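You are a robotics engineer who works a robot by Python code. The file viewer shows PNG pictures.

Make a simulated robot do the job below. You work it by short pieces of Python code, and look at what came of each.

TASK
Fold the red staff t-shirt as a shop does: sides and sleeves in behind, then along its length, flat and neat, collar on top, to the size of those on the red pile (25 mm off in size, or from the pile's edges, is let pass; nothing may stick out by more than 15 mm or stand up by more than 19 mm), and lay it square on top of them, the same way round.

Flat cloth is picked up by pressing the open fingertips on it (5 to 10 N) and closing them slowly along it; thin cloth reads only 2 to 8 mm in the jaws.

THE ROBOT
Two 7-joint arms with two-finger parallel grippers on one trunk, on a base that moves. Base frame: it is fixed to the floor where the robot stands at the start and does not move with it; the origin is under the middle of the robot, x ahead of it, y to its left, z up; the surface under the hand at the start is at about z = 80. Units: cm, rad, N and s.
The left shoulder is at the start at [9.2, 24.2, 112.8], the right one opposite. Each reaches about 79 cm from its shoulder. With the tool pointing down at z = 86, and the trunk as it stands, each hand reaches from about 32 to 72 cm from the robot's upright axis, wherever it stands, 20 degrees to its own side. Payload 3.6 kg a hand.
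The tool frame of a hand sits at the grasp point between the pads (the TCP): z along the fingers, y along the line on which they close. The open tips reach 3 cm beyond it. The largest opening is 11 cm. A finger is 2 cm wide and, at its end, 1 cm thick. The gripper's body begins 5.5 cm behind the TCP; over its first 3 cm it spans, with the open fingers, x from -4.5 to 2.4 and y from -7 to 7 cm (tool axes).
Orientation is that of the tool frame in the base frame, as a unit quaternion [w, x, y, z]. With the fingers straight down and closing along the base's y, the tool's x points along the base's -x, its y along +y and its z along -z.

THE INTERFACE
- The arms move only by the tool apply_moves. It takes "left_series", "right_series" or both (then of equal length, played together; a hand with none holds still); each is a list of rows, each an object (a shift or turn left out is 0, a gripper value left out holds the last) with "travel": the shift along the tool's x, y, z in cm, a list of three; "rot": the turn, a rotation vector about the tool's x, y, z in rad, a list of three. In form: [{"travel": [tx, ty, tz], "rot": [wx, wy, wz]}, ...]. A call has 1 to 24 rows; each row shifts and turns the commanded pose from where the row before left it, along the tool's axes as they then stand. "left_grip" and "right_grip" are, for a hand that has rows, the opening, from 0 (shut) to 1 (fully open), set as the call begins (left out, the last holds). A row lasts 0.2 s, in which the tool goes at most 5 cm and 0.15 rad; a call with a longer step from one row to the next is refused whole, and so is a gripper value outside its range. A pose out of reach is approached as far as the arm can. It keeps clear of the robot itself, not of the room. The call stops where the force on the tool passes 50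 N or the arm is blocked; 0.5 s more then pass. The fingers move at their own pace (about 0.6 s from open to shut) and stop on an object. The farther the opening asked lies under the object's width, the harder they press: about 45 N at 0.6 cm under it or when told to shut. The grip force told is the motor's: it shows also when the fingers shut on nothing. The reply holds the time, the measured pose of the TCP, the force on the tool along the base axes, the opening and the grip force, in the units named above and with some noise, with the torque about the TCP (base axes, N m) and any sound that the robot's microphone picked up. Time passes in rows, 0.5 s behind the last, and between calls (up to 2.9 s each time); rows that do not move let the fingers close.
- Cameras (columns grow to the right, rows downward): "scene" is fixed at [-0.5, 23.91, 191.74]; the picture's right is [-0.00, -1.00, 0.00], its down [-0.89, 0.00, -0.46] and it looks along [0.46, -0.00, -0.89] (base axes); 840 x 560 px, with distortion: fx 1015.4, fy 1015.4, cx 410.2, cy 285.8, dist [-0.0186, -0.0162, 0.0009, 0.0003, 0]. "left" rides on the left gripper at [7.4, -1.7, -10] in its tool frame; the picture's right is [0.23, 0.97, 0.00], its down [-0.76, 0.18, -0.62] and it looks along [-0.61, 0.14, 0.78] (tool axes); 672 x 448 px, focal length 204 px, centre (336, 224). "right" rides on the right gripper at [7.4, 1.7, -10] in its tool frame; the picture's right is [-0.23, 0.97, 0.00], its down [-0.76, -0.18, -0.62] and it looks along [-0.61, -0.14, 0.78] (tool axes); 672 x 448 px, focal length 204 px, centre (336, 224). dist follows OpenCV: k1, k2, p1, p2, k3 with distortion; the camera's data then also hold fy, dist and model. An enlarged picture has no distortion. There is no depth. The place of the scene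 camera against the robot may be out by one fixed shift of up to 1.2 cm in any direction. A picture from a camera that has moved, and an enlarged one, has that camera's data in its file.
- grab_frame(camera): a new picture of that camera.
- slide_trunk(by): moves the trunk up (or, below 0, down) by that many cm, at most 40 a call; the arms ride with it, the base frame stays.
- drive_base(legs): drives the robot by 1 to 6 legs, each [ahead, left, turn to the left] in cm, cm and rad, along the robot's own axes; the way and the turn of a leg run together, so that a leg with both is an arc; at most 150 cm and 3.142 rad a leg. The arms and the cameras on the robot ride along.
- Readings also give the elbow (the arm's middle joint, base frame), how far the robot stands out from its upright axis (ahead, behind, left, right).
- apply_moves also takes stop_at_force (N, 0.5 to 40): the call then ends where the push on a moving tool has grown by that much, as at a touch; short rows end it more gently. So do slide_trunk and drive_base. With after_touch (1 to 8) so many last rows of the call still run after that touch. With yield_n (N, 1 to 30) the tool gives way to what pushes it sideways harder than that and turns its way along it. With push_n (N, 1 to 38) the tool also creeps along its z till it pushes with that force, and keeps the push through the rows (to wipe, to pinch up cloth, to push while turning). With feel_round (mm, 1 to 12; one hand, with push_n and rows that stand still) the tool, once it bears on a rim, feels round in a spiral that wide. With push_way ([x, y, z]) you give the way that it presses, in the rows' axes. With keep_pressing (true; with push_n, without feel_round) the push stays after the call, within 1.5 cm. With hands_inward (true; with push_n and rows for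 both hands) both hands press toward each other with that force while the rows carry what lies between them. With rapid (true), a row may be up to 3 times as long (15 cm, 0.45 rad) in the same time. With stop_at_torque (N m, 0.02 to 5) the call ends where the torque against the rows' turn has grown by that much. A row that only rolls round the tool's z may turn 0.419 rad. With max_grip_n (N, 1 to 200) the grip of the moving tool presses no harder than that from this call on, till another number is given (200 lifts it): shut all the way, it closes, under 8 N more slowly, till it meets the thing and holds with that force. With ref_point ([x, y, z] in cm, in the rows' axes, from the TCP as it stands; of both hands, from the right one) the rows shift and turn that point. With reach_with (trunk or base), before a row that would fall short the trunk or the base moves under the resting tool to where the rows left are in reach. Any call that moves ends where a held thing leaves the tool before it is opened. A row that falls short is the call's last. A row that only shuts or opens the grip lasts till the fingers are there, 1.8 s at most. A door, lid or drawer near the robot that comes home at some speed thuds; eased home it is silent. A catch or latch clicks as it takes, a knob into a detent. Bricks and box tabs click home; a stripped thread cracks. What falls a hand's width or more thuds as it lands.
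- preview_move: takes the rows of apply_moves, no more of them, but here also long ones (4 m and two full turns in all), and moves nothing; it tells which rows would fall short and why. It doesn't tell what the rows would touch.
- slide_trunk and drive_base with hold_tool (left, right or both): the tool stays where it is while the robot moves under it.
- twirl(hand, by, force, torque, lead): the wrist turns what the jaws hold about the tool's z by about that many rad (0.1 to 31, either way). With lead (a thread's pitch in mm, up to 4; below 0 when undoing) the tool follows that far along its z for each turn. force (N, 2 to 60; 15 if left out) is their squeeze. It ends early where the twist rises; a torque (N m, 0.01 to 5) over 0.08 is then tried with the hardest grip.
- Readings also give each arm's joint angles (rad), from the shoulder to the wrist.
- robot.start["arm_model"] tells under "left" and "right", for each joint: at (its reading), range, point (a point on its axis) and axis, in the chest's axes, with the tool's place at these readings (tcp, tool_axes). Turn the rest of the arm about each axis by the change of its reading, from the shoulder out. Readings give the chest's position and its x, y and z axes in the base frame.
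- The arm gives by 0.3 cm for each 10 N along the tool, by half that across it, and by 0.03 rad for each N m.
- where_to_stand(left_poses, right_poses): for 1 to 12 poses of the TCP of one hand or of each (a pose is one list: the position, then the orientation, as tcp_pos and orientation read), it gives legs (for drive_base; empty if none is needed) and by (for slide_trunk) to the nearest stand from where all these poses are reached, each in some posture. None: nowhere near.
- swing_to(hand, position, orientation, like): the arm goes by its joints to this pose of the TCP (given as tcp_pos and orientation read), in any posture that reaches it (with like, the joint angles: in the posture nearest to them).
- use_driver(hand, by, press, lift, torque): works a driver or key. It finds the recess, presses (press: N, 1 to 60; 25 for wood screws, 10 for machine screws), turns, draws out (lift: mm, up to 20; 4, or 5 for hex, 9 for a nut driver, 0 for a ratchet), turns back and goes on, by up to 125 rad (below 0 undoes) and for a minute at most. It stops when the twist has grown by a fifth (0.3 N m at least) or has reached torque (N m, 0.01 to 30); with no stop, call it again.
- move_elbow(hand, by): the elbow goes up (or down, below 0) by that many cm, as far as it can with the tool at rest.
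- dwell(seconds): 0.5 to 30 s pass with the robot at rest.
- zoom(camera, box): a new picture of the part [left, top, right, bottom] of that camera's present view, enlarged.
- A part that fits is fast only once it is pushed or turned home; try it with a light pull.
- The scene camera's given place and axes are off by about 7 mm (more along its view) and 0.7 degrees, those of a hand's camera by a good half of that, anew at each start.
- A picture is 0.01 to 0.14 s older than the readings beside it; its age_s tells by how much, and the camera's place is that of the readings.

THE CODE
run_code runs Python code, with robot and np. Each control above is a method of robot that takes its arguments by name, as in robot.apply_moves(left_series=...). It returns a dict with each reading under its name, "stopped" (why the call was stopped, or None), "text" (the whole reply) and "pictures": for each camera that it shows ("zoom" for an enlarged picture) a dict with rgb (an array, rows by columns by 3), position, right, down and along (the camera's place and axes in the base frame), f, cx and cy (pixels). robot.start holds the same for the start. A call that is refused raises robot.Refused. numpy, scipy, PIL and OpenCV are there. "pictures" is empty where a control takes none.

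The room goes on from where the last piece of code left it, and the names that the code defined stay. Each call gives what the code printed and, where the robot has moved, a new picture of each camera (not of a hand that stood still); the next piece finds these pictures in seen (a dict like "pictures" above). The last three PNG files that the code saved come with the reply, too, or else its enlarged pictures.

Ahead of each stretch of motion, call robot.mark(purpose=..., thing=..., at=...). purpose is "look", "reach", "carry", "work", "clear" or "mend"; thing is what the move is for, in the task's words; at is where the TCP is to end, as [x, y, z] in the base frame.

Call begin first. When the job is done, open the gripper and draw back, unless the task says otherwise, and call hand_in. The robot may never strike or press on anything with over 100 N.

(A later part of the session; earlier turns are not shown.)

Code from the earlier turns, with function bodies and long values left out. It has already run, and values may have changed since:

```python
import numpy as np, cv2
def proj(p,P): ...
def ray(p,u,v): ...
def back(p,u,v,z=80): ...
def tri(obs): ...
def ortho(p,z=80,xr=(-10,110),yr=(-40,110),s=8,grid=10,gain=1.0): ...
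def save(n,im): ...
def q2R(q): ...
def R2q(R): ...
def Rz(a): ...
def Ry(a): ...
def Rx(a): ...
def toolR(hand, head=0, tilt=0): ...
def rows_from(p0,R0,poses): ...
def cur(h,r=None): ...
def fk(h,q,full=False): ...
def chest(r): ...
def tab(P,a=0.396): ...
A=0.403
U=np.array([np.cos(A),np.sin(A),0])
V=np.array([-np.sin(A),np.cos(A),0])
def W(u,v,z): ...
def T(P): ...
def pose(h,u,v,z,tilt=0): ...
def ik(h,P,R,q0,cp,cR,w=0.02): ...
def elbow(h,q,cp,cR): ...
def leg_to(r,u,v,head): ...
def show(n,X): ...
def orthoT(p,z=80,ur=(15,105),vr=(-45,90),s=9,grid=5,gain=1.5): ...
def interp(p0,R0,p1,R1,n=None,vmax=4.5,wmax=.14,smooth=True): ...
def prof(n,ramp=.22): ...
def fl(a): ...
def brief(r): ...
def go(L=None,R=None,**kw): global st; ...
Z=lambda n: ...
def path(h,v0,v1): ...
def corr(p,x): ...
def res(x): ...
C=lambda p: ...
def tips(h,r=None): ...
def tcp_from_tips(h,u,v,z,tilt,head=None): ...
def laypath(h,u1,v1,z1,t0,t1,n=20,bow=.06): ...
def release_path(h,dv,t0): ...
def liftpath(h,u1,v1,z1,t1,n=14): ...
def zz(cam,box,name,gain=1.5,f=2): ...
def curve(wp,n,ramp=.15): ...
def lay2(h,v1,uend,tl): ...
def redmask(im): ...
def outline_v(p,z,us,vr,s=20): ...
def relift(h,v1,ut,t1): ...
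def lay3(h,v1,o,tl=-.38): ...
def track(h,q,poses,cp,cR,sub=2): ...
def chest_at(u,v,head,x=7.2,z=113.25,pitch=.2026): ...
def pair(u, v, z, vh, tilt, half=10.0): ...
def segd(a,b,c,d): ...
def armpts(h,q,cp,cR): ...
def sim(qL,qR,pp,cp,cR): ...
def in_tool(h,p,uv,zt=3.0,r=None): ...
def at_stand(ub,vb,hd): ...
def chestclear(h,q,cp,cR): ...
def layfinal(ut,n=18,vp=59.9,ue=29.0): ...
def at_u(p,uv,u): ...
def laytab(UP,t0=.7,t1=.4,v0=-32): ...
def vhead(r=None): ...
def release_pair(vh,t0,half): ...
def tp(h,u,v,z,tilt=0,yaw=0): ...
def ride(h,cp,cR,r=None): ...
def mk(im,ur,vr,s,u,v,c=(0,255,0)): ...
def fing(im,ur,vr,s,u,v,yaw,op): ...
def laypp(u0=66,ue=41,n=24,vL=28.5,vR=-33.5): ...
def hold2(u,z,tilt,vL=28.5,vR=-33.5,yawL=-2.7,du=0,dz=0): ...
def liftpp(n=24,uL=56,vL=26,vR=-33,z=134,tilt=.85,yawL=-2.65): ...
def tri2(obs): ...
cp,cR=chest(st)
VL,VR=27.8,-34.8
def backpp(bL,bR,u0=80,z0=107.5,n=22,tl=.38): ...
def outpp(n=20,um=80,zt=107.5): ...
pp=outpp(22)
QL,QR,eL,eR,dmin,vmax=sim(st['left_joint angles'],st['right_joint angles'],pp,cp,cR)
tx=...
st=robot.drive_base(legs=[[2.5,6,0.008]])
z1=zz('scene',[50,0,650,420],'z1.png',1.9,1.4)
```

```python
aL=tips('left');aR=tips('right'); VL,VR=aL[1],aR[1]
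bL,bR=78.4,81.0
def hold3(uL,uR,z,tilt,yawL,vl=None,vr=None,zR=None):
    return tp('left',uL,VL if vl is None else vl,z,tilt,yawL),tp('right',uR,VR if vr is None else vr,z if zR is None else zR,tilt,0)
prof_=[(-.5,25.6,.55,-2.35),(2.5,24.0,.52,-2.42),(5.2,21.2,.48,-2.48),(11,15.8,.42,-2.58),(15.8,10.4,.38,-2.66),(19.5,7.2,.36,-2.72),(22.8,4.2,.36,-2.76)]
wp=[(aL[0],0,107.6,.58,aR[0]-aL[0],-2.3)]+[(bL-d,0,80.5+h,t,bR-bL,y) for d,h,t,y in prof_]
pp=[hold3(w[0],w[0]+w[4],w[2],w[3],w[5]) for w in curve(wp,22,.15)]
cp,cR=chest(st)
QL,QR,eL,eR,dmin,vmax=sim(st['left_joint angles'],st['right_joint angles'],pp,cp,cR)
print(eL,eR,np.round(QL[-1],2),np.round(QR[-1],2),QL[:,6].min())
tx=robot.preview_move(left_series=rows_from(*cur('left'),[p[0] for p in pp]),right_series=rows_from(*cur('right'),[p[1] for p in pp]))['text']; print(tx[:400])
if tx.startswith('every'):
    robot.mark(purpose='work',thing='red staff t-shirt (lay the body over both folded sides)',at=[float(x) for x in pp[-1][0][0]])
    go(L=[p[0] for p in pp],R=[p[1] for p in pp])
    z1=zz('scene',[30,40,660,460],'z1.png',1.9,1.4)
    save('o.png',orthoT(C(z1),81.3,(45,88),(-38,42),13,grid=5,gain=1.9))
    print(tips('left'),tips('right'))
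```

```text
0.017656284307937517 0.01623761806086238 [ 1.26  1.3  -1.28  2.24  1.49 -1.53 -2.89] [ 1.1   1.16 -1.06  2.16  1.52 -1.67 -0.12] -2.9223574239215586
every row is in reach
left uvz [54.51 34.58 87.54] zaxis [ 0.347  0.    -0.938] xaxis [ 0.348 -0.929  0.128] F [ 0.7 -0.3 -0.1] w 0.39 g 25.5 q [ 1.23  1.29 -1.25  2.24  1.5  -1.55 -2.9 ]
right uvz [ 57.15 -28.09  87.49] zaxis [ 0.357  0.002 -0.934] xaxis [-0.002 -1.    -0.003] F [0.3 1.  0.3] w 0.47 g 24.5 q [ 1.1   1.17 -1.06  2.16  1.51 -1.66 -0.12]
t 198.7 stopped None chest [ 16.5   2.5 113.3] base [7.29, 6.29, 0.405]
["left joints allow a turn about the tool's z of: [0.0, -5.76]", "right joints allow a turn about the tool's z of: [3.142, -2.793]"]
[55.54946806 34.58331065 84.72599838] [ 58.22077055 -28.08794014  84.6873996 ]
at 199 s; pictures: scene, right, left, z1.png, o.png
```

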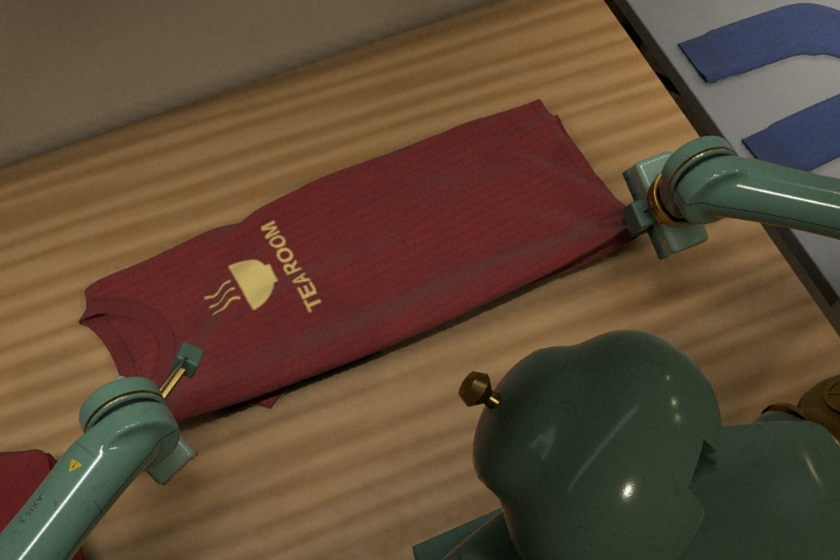

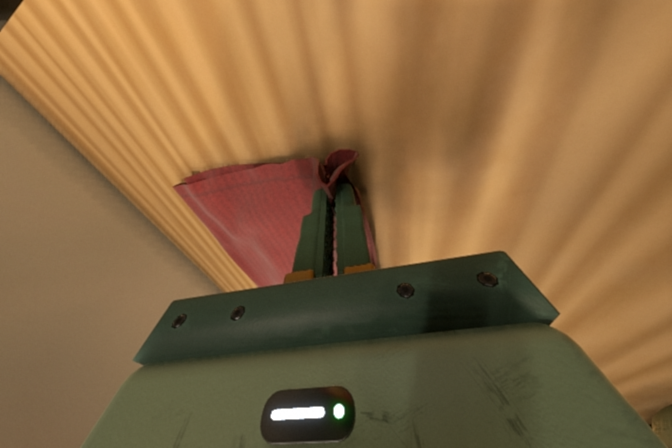

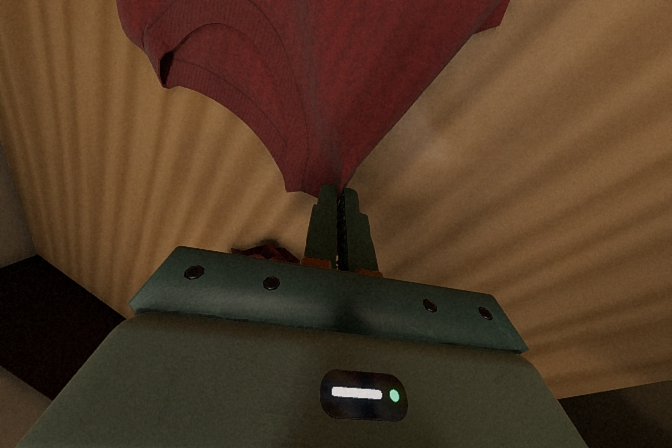

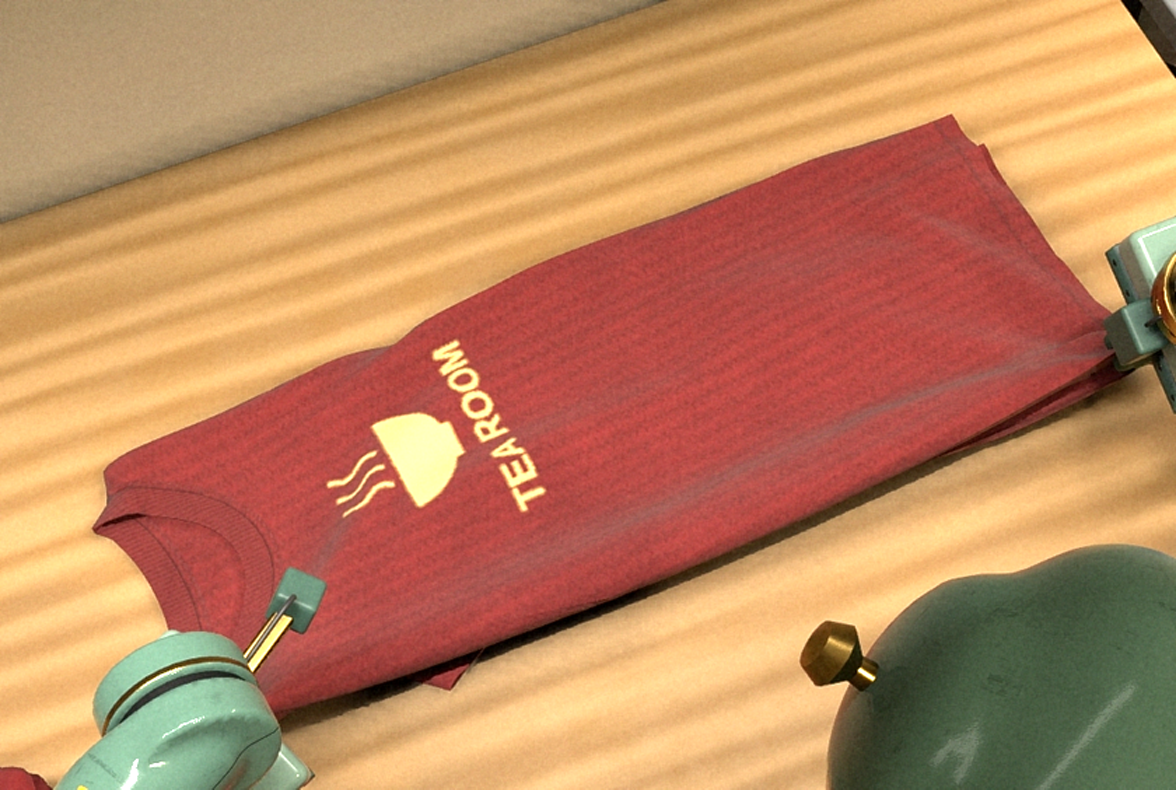

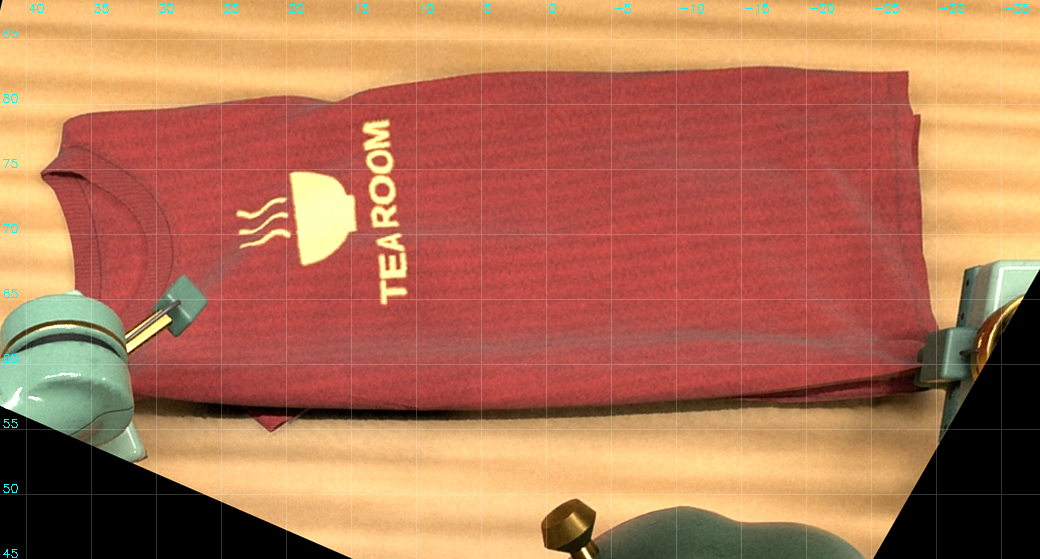

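```python
aL=tips('left');aR=tips('right')
pp=[]
for s in prof(5,.3):
    pp.append(hold3(aL[0]+(52.8-aL[0])*s,aR[0]+(56.9-aR[0])*s,84.7+(81.9-84.7)*s**1.2,.36+.03*s,-2.76,VL-.1*s,VR+.1*s))
go(L=[p[0] for p in pp],R=[p[1] for p in pp])
z1=zz('scene',[30,40,660,460],'z1.png',1.9,1.4)
save('o.png',orthoT(C(z1),81.6,(45,88),(-38,42),13,grid=5,gain=1.9))
z2=zz('right',[150,100,420,280],'z2.png',1.5,1.3)
print(tips('left'),tips('right'))
```

```text
left uvz [51.73 34.42 84.65] zaxis [ 0.38  -0.001 -0.925] xaxis [ 0.346 -0.927  0.143] F [ 0.9 -0.1  0.1] w 0.39 g 25.3 q [ 1.13  1.35 -1.29  2.33  1.3  -1.44 -2.84]
right uvz [ 55.77 -27.87  84.67] zaxis [ 0.375 -0.001 -0.927] xaxis [-0.    -1.     0.002] F [0.5 0.6 0.6] w 0.47 g 24.3 q [ 1.02  1.19 -1.09  2.2   1.37 -1.58 -0.11]
t 201.0 stopped None chest [ 16.5   2.5 113.3] base [7.29, 6.29, 0.405]
["left joints allow a turn about the tool's z of: [0.175, -5.76]", "right joints allow a turn about the tool's z of: [3.142, -2.793]"]
[52.87277766 34.4161244  81.8750568 ] [ 56.89159898 -27.87779555  81.88911098]
at 202 s; pictures: scene, right, left, z1.png, o.png, z2.png
```

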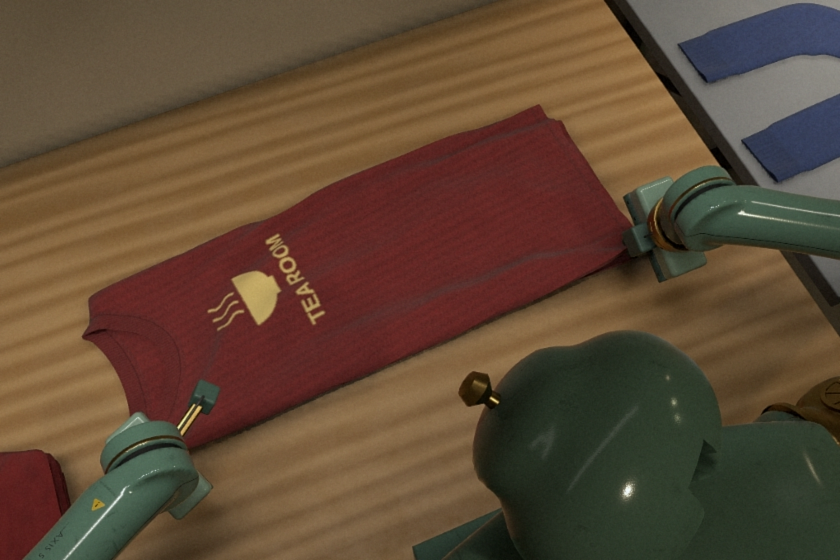

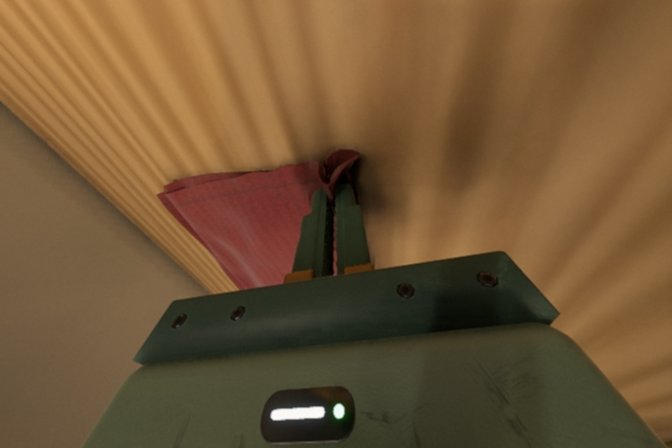

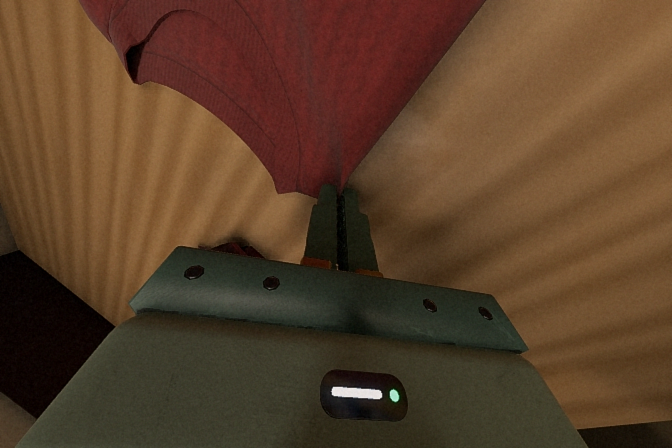

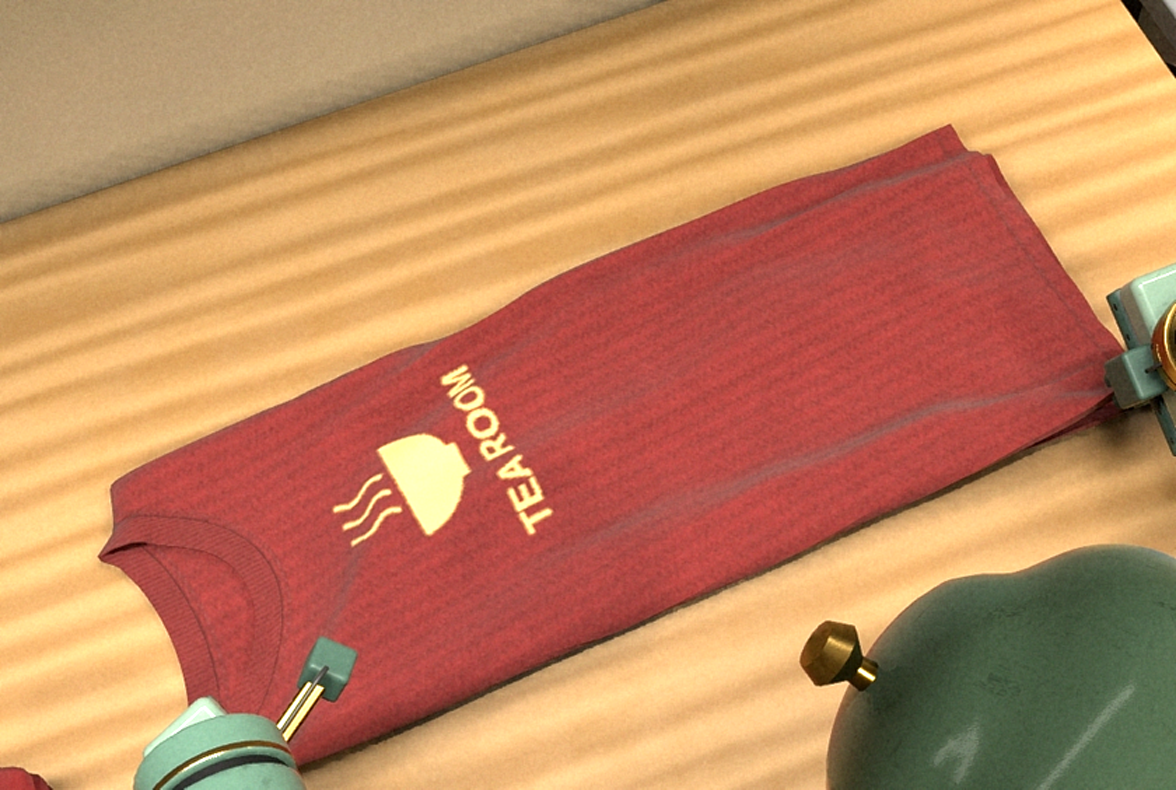

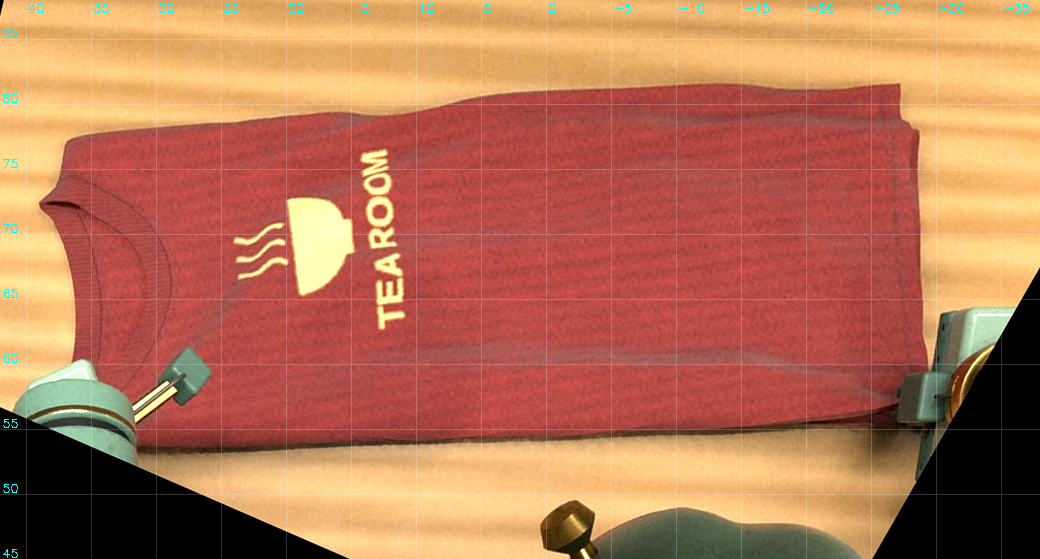

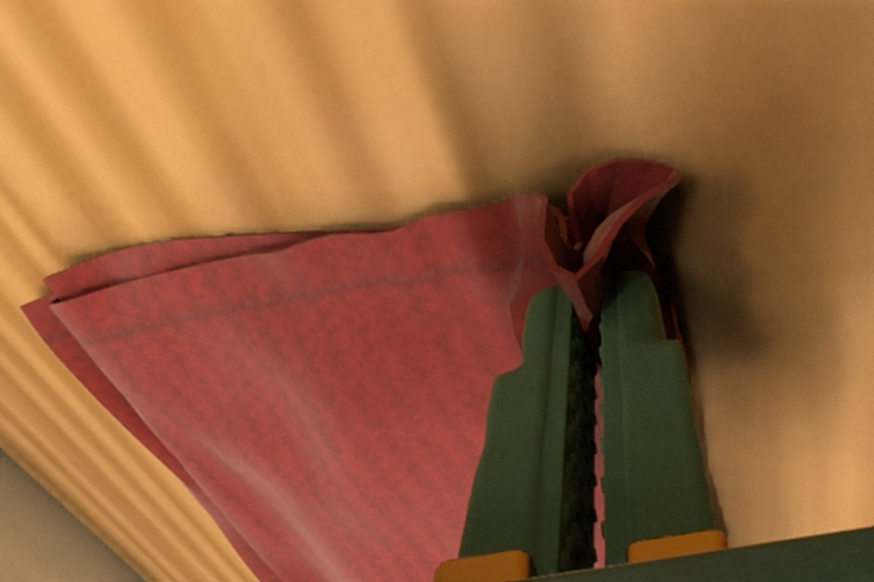

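```python
z3=zz('scene',[190,150,400,290],'z3.png',2.0,1.3)
z4=zz('scene',[430,90,680,290],'z4.png',2.0,1.3)
z5=zz('right',[145,160,305,280],'z5.png',1.5,1.3)
```

```text
at 206 s; pictures: z3.png, z4.png, z5.png
```

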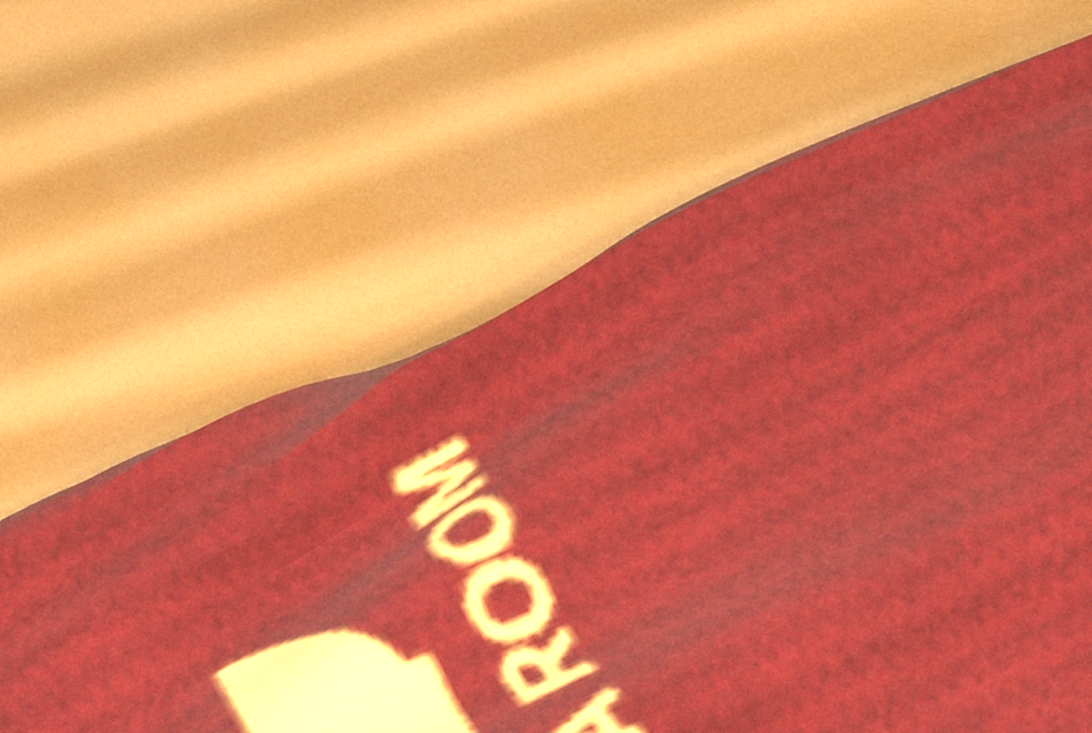

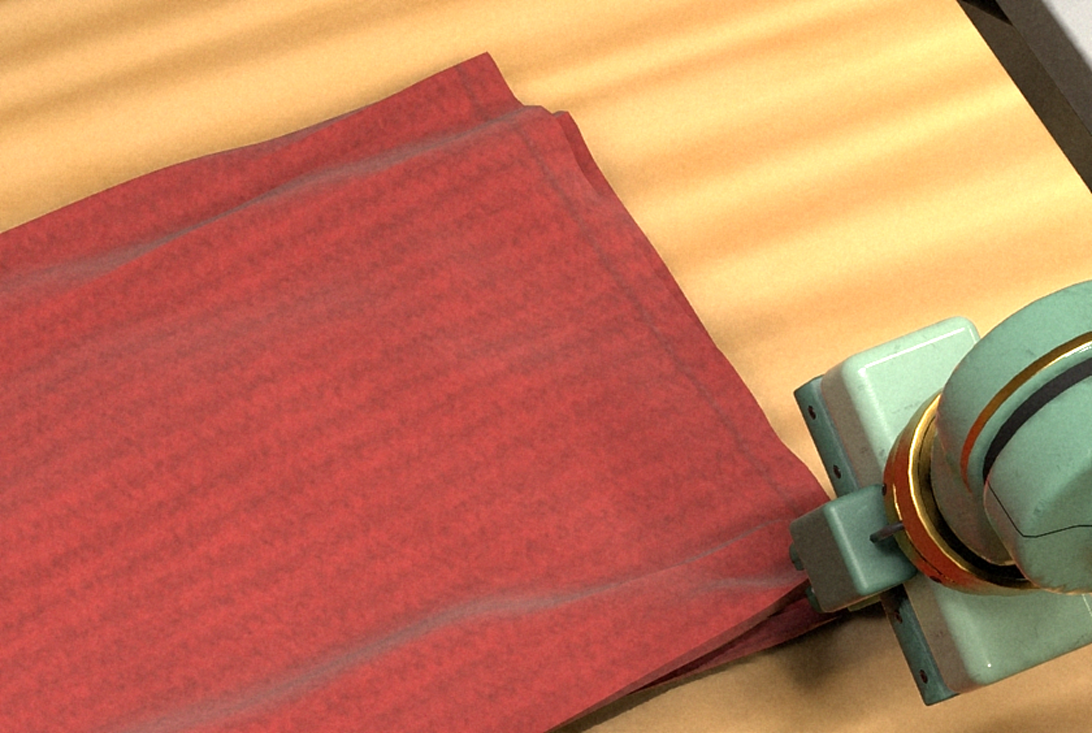

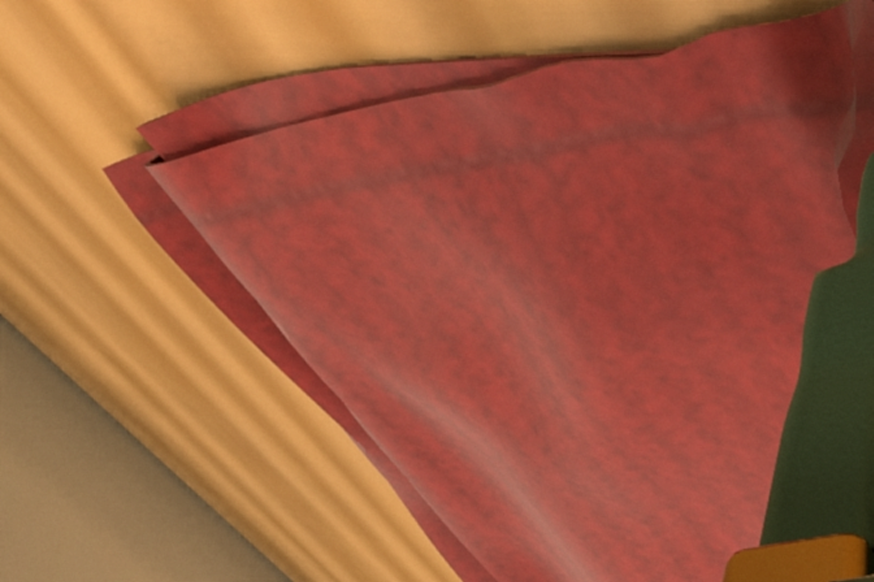

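```python
a=tips('right')
robot.mark(purpose='mend',thing='red staff t-shirt (bunched hem corner)',at=[float(x) for x in cur('right')[0]])
go(R=[tp('right',a[0]+.45,a[1],a[2]+.25,.39,0),tp('right',a[0]+.8,a[1],a[2]+.45,.39,0),tp('right',a[0]+.8,a[1],a[2]+.45,.39,0)],right_grip=3.6/11)
z2=zz('right',[240,110,450,250],'z2.png',1.6,1.3)
z4=zz('scene',[520,170,700,290],'z4.png',2.2,1.3)
```

```text
left uvz [51.75 34.42 84.68] zaxis [ 0.38  -0.001 -0.925] xaxis [ 0.346 -0.927  0.143] F [0.6 0.1 0.1] w 0.39 g 25.9 q [ 1.13  1.35 -1.29  2.33  1.3  -1.44 -2.84]
right uvz [ 56.57 -27.91  85.17] zaxis [ 0.381 -0.004 -0.924] xaxis [ 0.001 -1.     0.005] F [ 0.1  0.4 -0.2] w 3.55 g 0.1 q [ 1.03  1.17 -1.08  2.18  1.38 -1.59 -0.12]
t 206.8 stopped None chest [ 16.5   2.5 113.3] base [7.29, 6.29, 0.405]
["right joints allow a turn about the tool's z of: [3.142, -2.793]"]
at 207 s; pictures: scene, right, z2.png, z4.png
```

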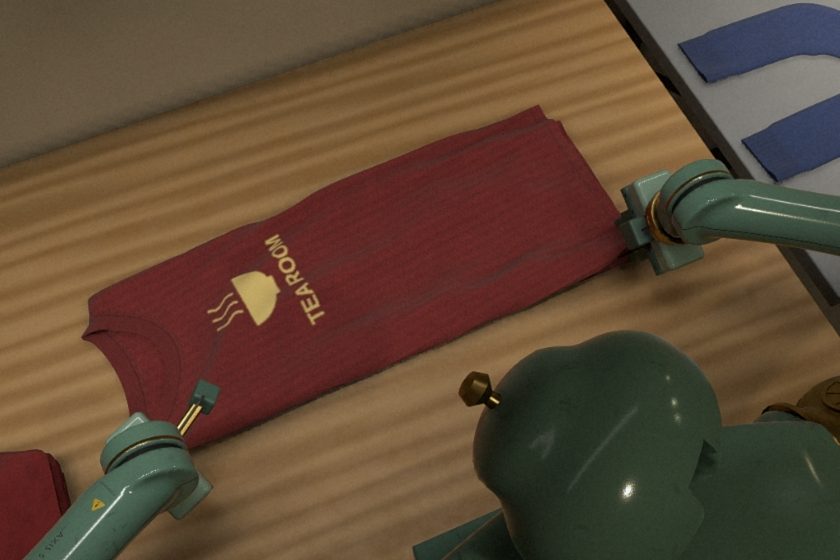

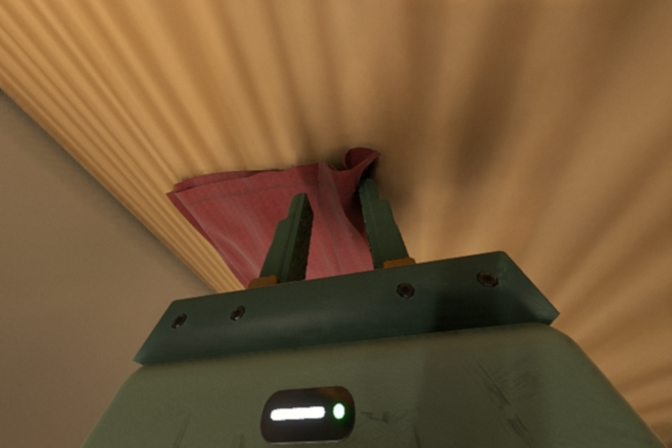

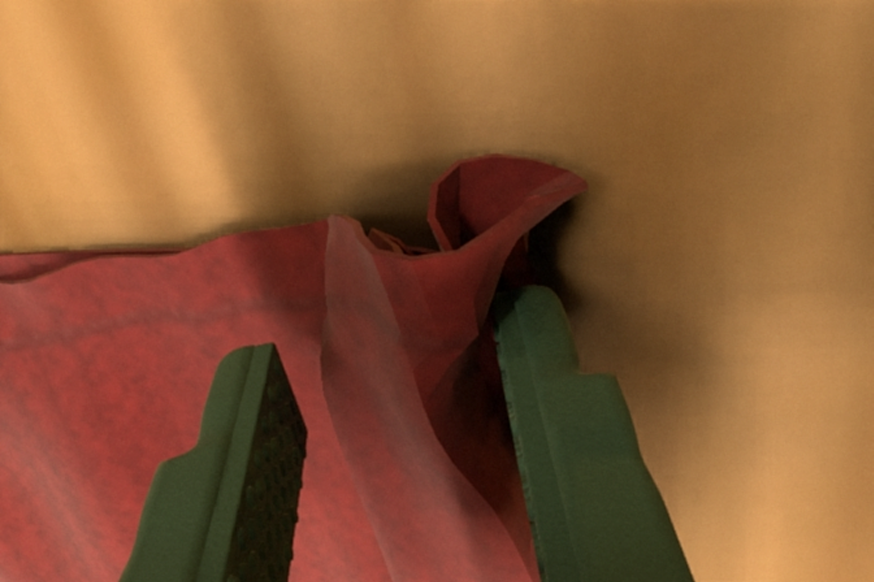

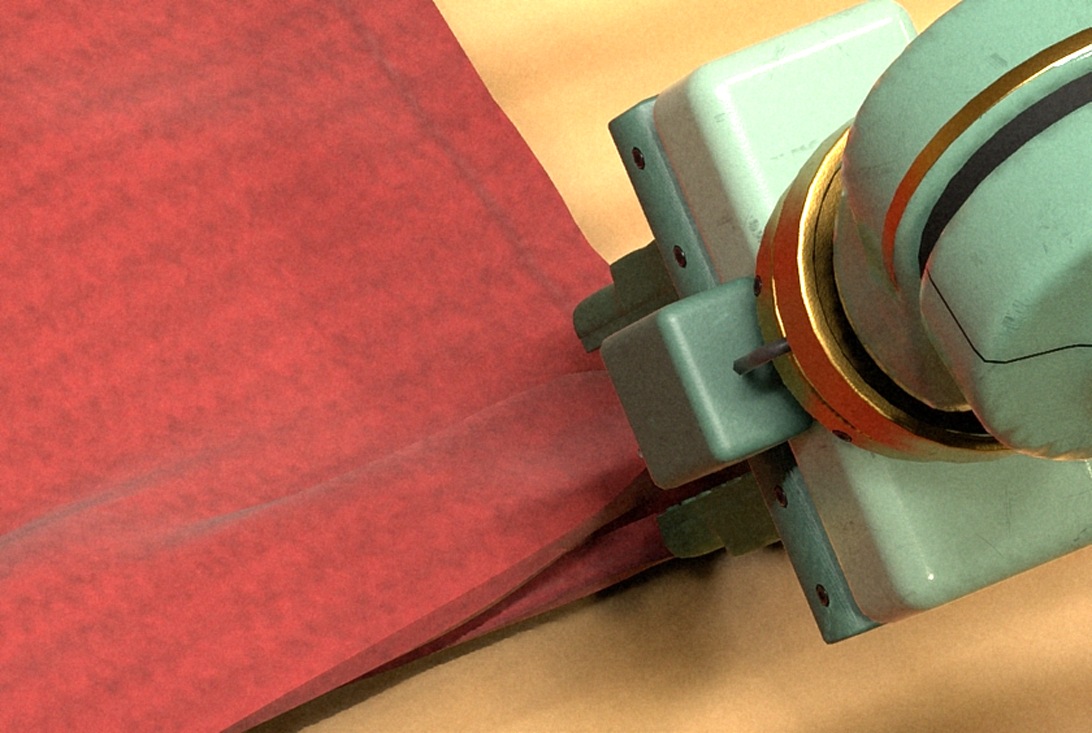

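```python
cpt=np.array([0,2.5,2.9])
def by_contact(u,v,z,tilt):
    R=toolR('right',A,tilt); return (W(u,v,z)-R@cpt,R)
p,R=cur('right'); c0=T(p+R@cpt); print('contact',c0)
robot.mark(purpose='mend',thing='red staff t-shirt (spread the hem corner)',at=[float(x) for x in by_contact(45.3,-27,80.7,.28)[0]])
go(R=[by_contact(c0[0]+.45,c0[1]+.2,c0[2]-.1,.39)]+[by_contact(c0[0]+.45,c0[1]+.2,c0[2]-.1-.4*k,.39) for k in (1,2,3,4)],stop_at_force=3)
p,R=cur('right'); c1=T(p+R@cpt); print('contact',c1)
z2=zz('right',[240,110,450,250],'z2.png',1.6,1.3)
z4=zz('scene',[520,170,700,290],'z4.png',2.2,1.3)
```

```text
contact [ 55.36085078 -27.92809293  81.53577628]
left uvz [51.72 34.44 84.69] zaxis [ 0.38  -0.001 -0.925] xaxis [ 0.346 -0.927  0.143] F [ 0.8 -0.2 -0.1] w 0.39 g 25.3 q [ 1.13  1.35 -1.29  2.33  1.3  -1.44 -2.84]
right uvz [ 56.96 -27.68  84.19] zaxis [ 0.384  0.002 -0.923] xaxis [-0.    -1.    -0.002] F [-0.   0.2  0.7] w 3.55 g 0.1 q [ 1.01  1.16 -1.08  2.15  1.35 -1.56 -0.13]
t 208.6 stopped stopped in row 5 (right hand): the force on the tool changed by as much as was asked; the commanded pose now lies on the row's line, as far along as the tool got chest [ 16.5   2.5 113.3] base [7.29, 6.29, 0.405]
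["right joints allow a turn about the tool's z of: [3.142, -2.793]", "stopped in row 5 (right hand): the force on the tool changed by as much as was asked; the commanded pose now lies on the row's line, as far along as the tool got"]
contact [ 55.76470816 -27.66625703  80.55231665]
at 209 s; pictures: scene, right, z2.png, z4.png
```

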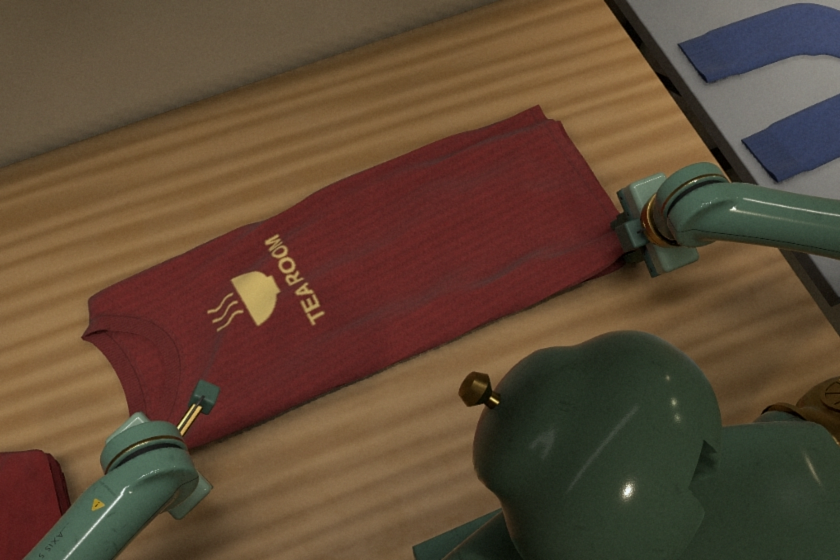

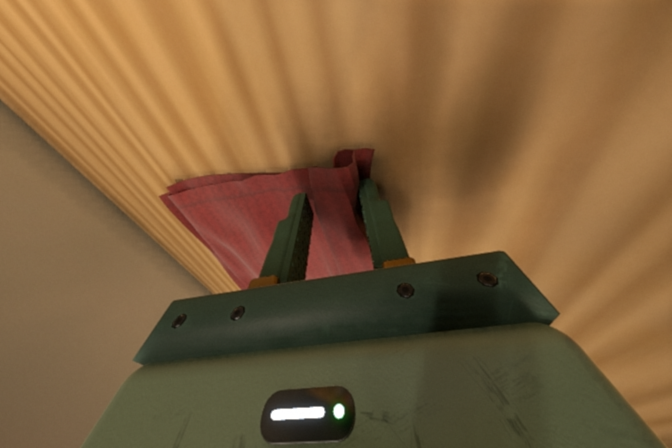

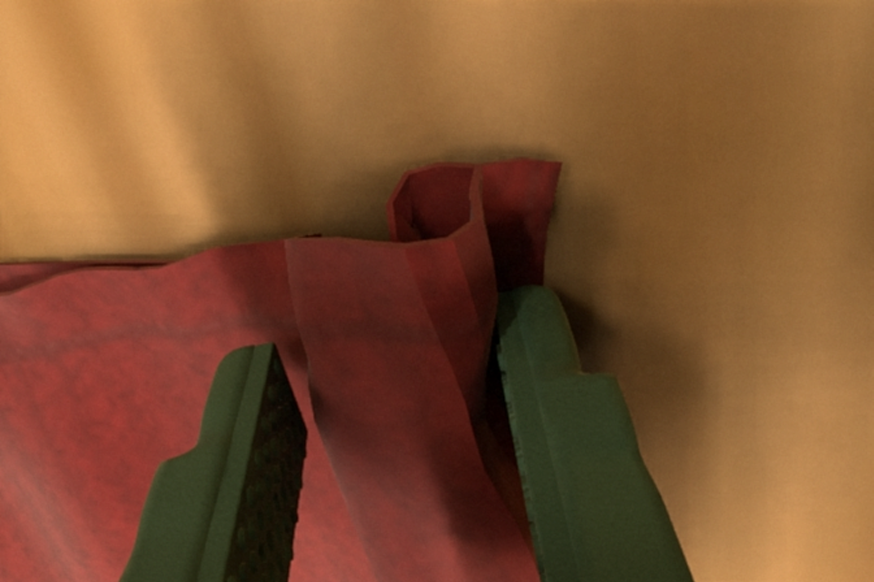

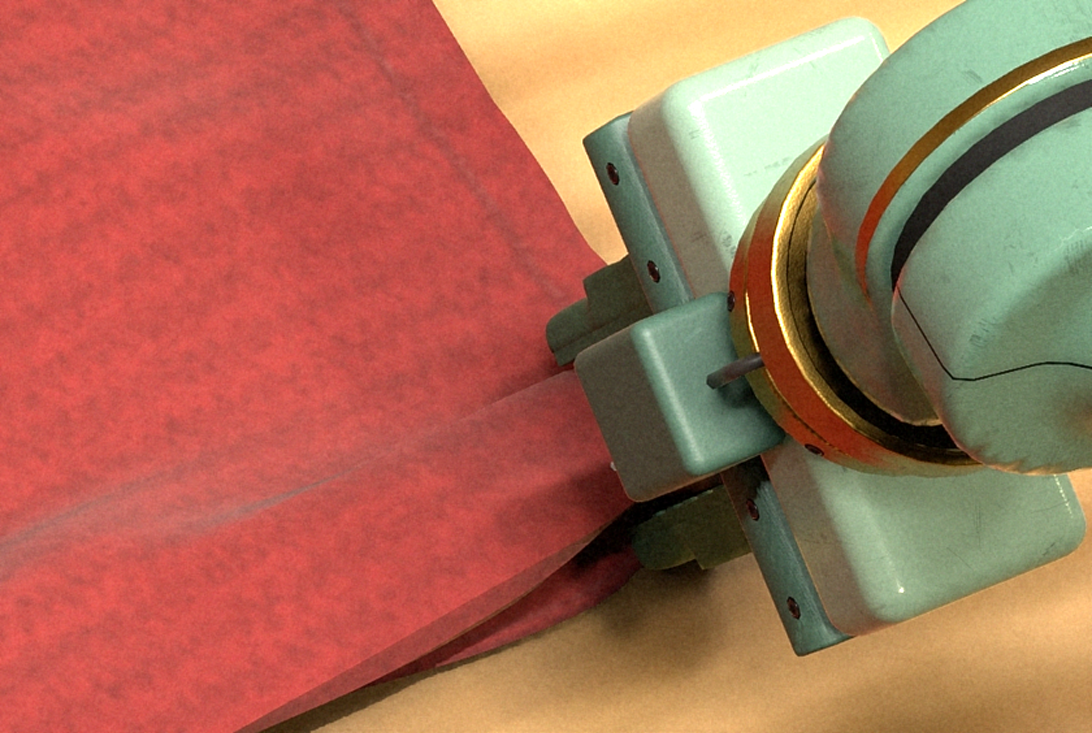

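```python
p,R=cur('right'); c1=T(p+R@cpt)
ss=prof(12,.25)
Rp=[by_contact(c1[0],c1[1],c1[2]-.03,.385)]*3+[by_contact(c1[0]-11*s,c1[1]+.8*s,c1[2]-.03,.385-.1*s) for s in ss]
rows=rows_from(*cur('right'),Rp)
print(robot.preview_move(right_series=rows)['text'][:200])
go(R=Rp,push_n=4,push_way=[float(x) for x in R.T@np.array([0,0,-1.])])
p,R=cur('right'); print('contact',T(p+R@cpt))
z2=zz('right',[130,100,450,290],'z2.png',1.6,1.3)
z1=zz('scene',[60,60,720,500],'z1.png',1.9,1.4)
save('o.png',orthoT(C(z1),81.2,(40,86),(-38,42),13,grid=5,gain=1.9))
```

```text
every row is in reach
left uvz [51.75 34.44 84.68] zaxis [ 0.38  -0.001 -0.925] xaxis [ 0.346 -0.927  0.143] F [0.6 0.2 0. ] w 0.39 g 25.5 q [ 1.13  1.35 -1.29  2.33  1.3  -1.44 -2.84]
right uvz [ 46.45 -26.97  83.82] zaxis [ 0.283  0.002 -0.959] xaxis [-0.001 -1.    -0.002] F [ 3.1 -0.2  3.4] w 3.51 g 0.1 q [ 0.92  1.33 -1.13  2.46  1.36 -1.6   0.06]
t 212.9 stopped None chest [ 16.5   2.5 113.3] base [7.29, 6.29, 0.405]
["right joints allow a turn about the tool's z of: [2.967, -2.967]"]
contact [ 44.86995029 -26.95527647  80.33041027]
at 213 s; pictures: scene, right, z2.png, z1.png, o.png
```

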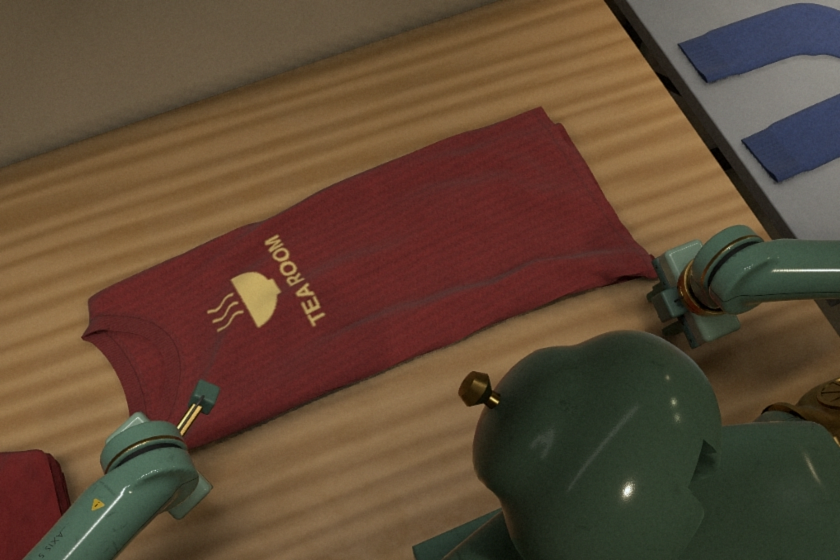

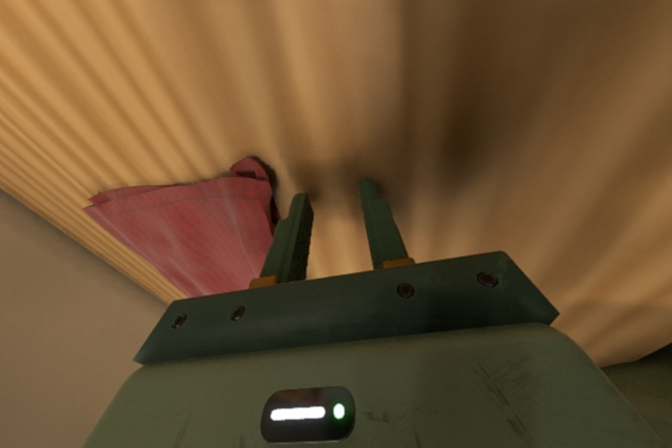

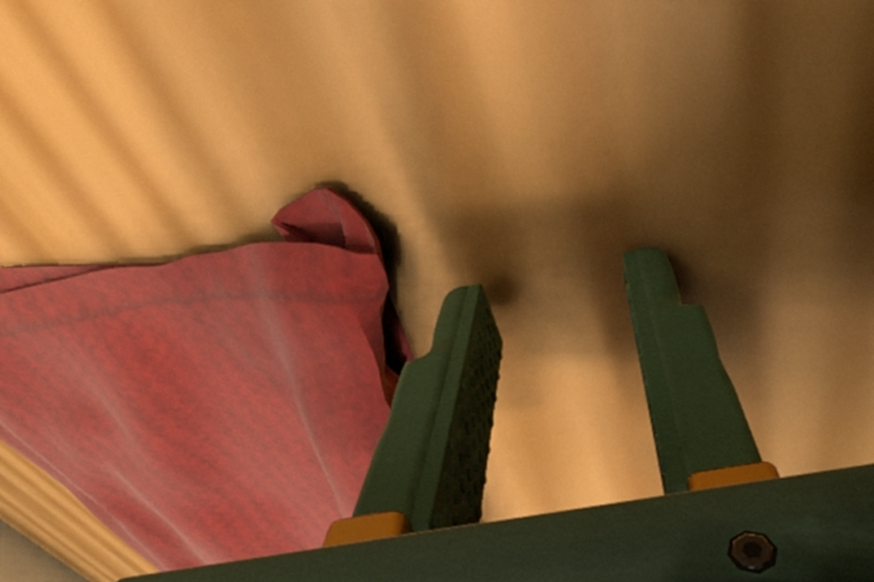

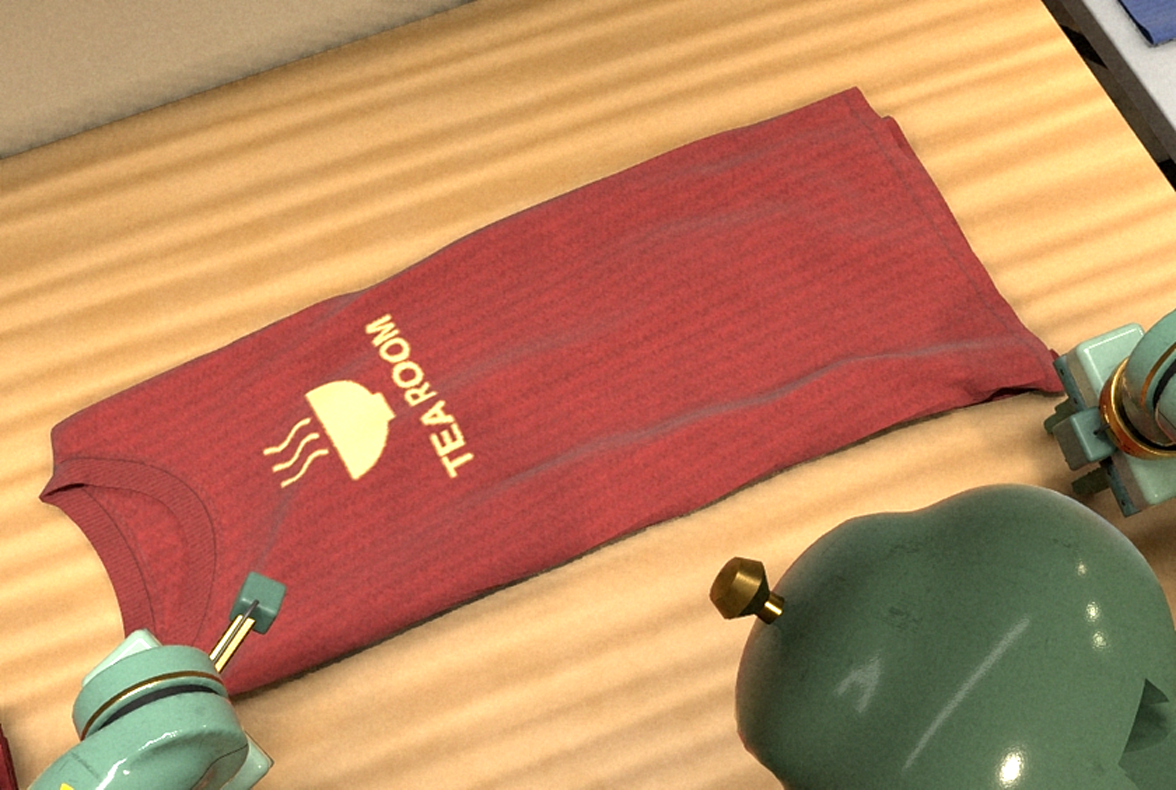

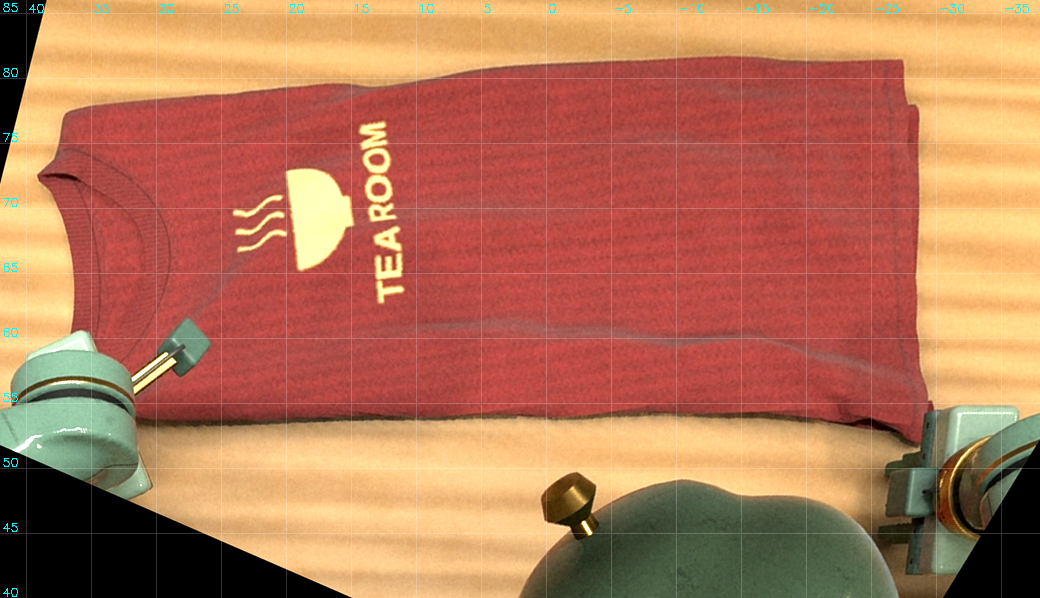

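```python
z2=zz('right',[190,140,325,260],'z2.png',1.7,1.3)
z4=zz('scene',[560,210,700,310],'z4.png',2.2,1.3)
save('o.png',orthoT(z2,81.0,(46,66),(-36,-16),40,grid=1,gain=1.7))
```

```text
at 213 s; pictures: z2.png, z4.png, o.png
```

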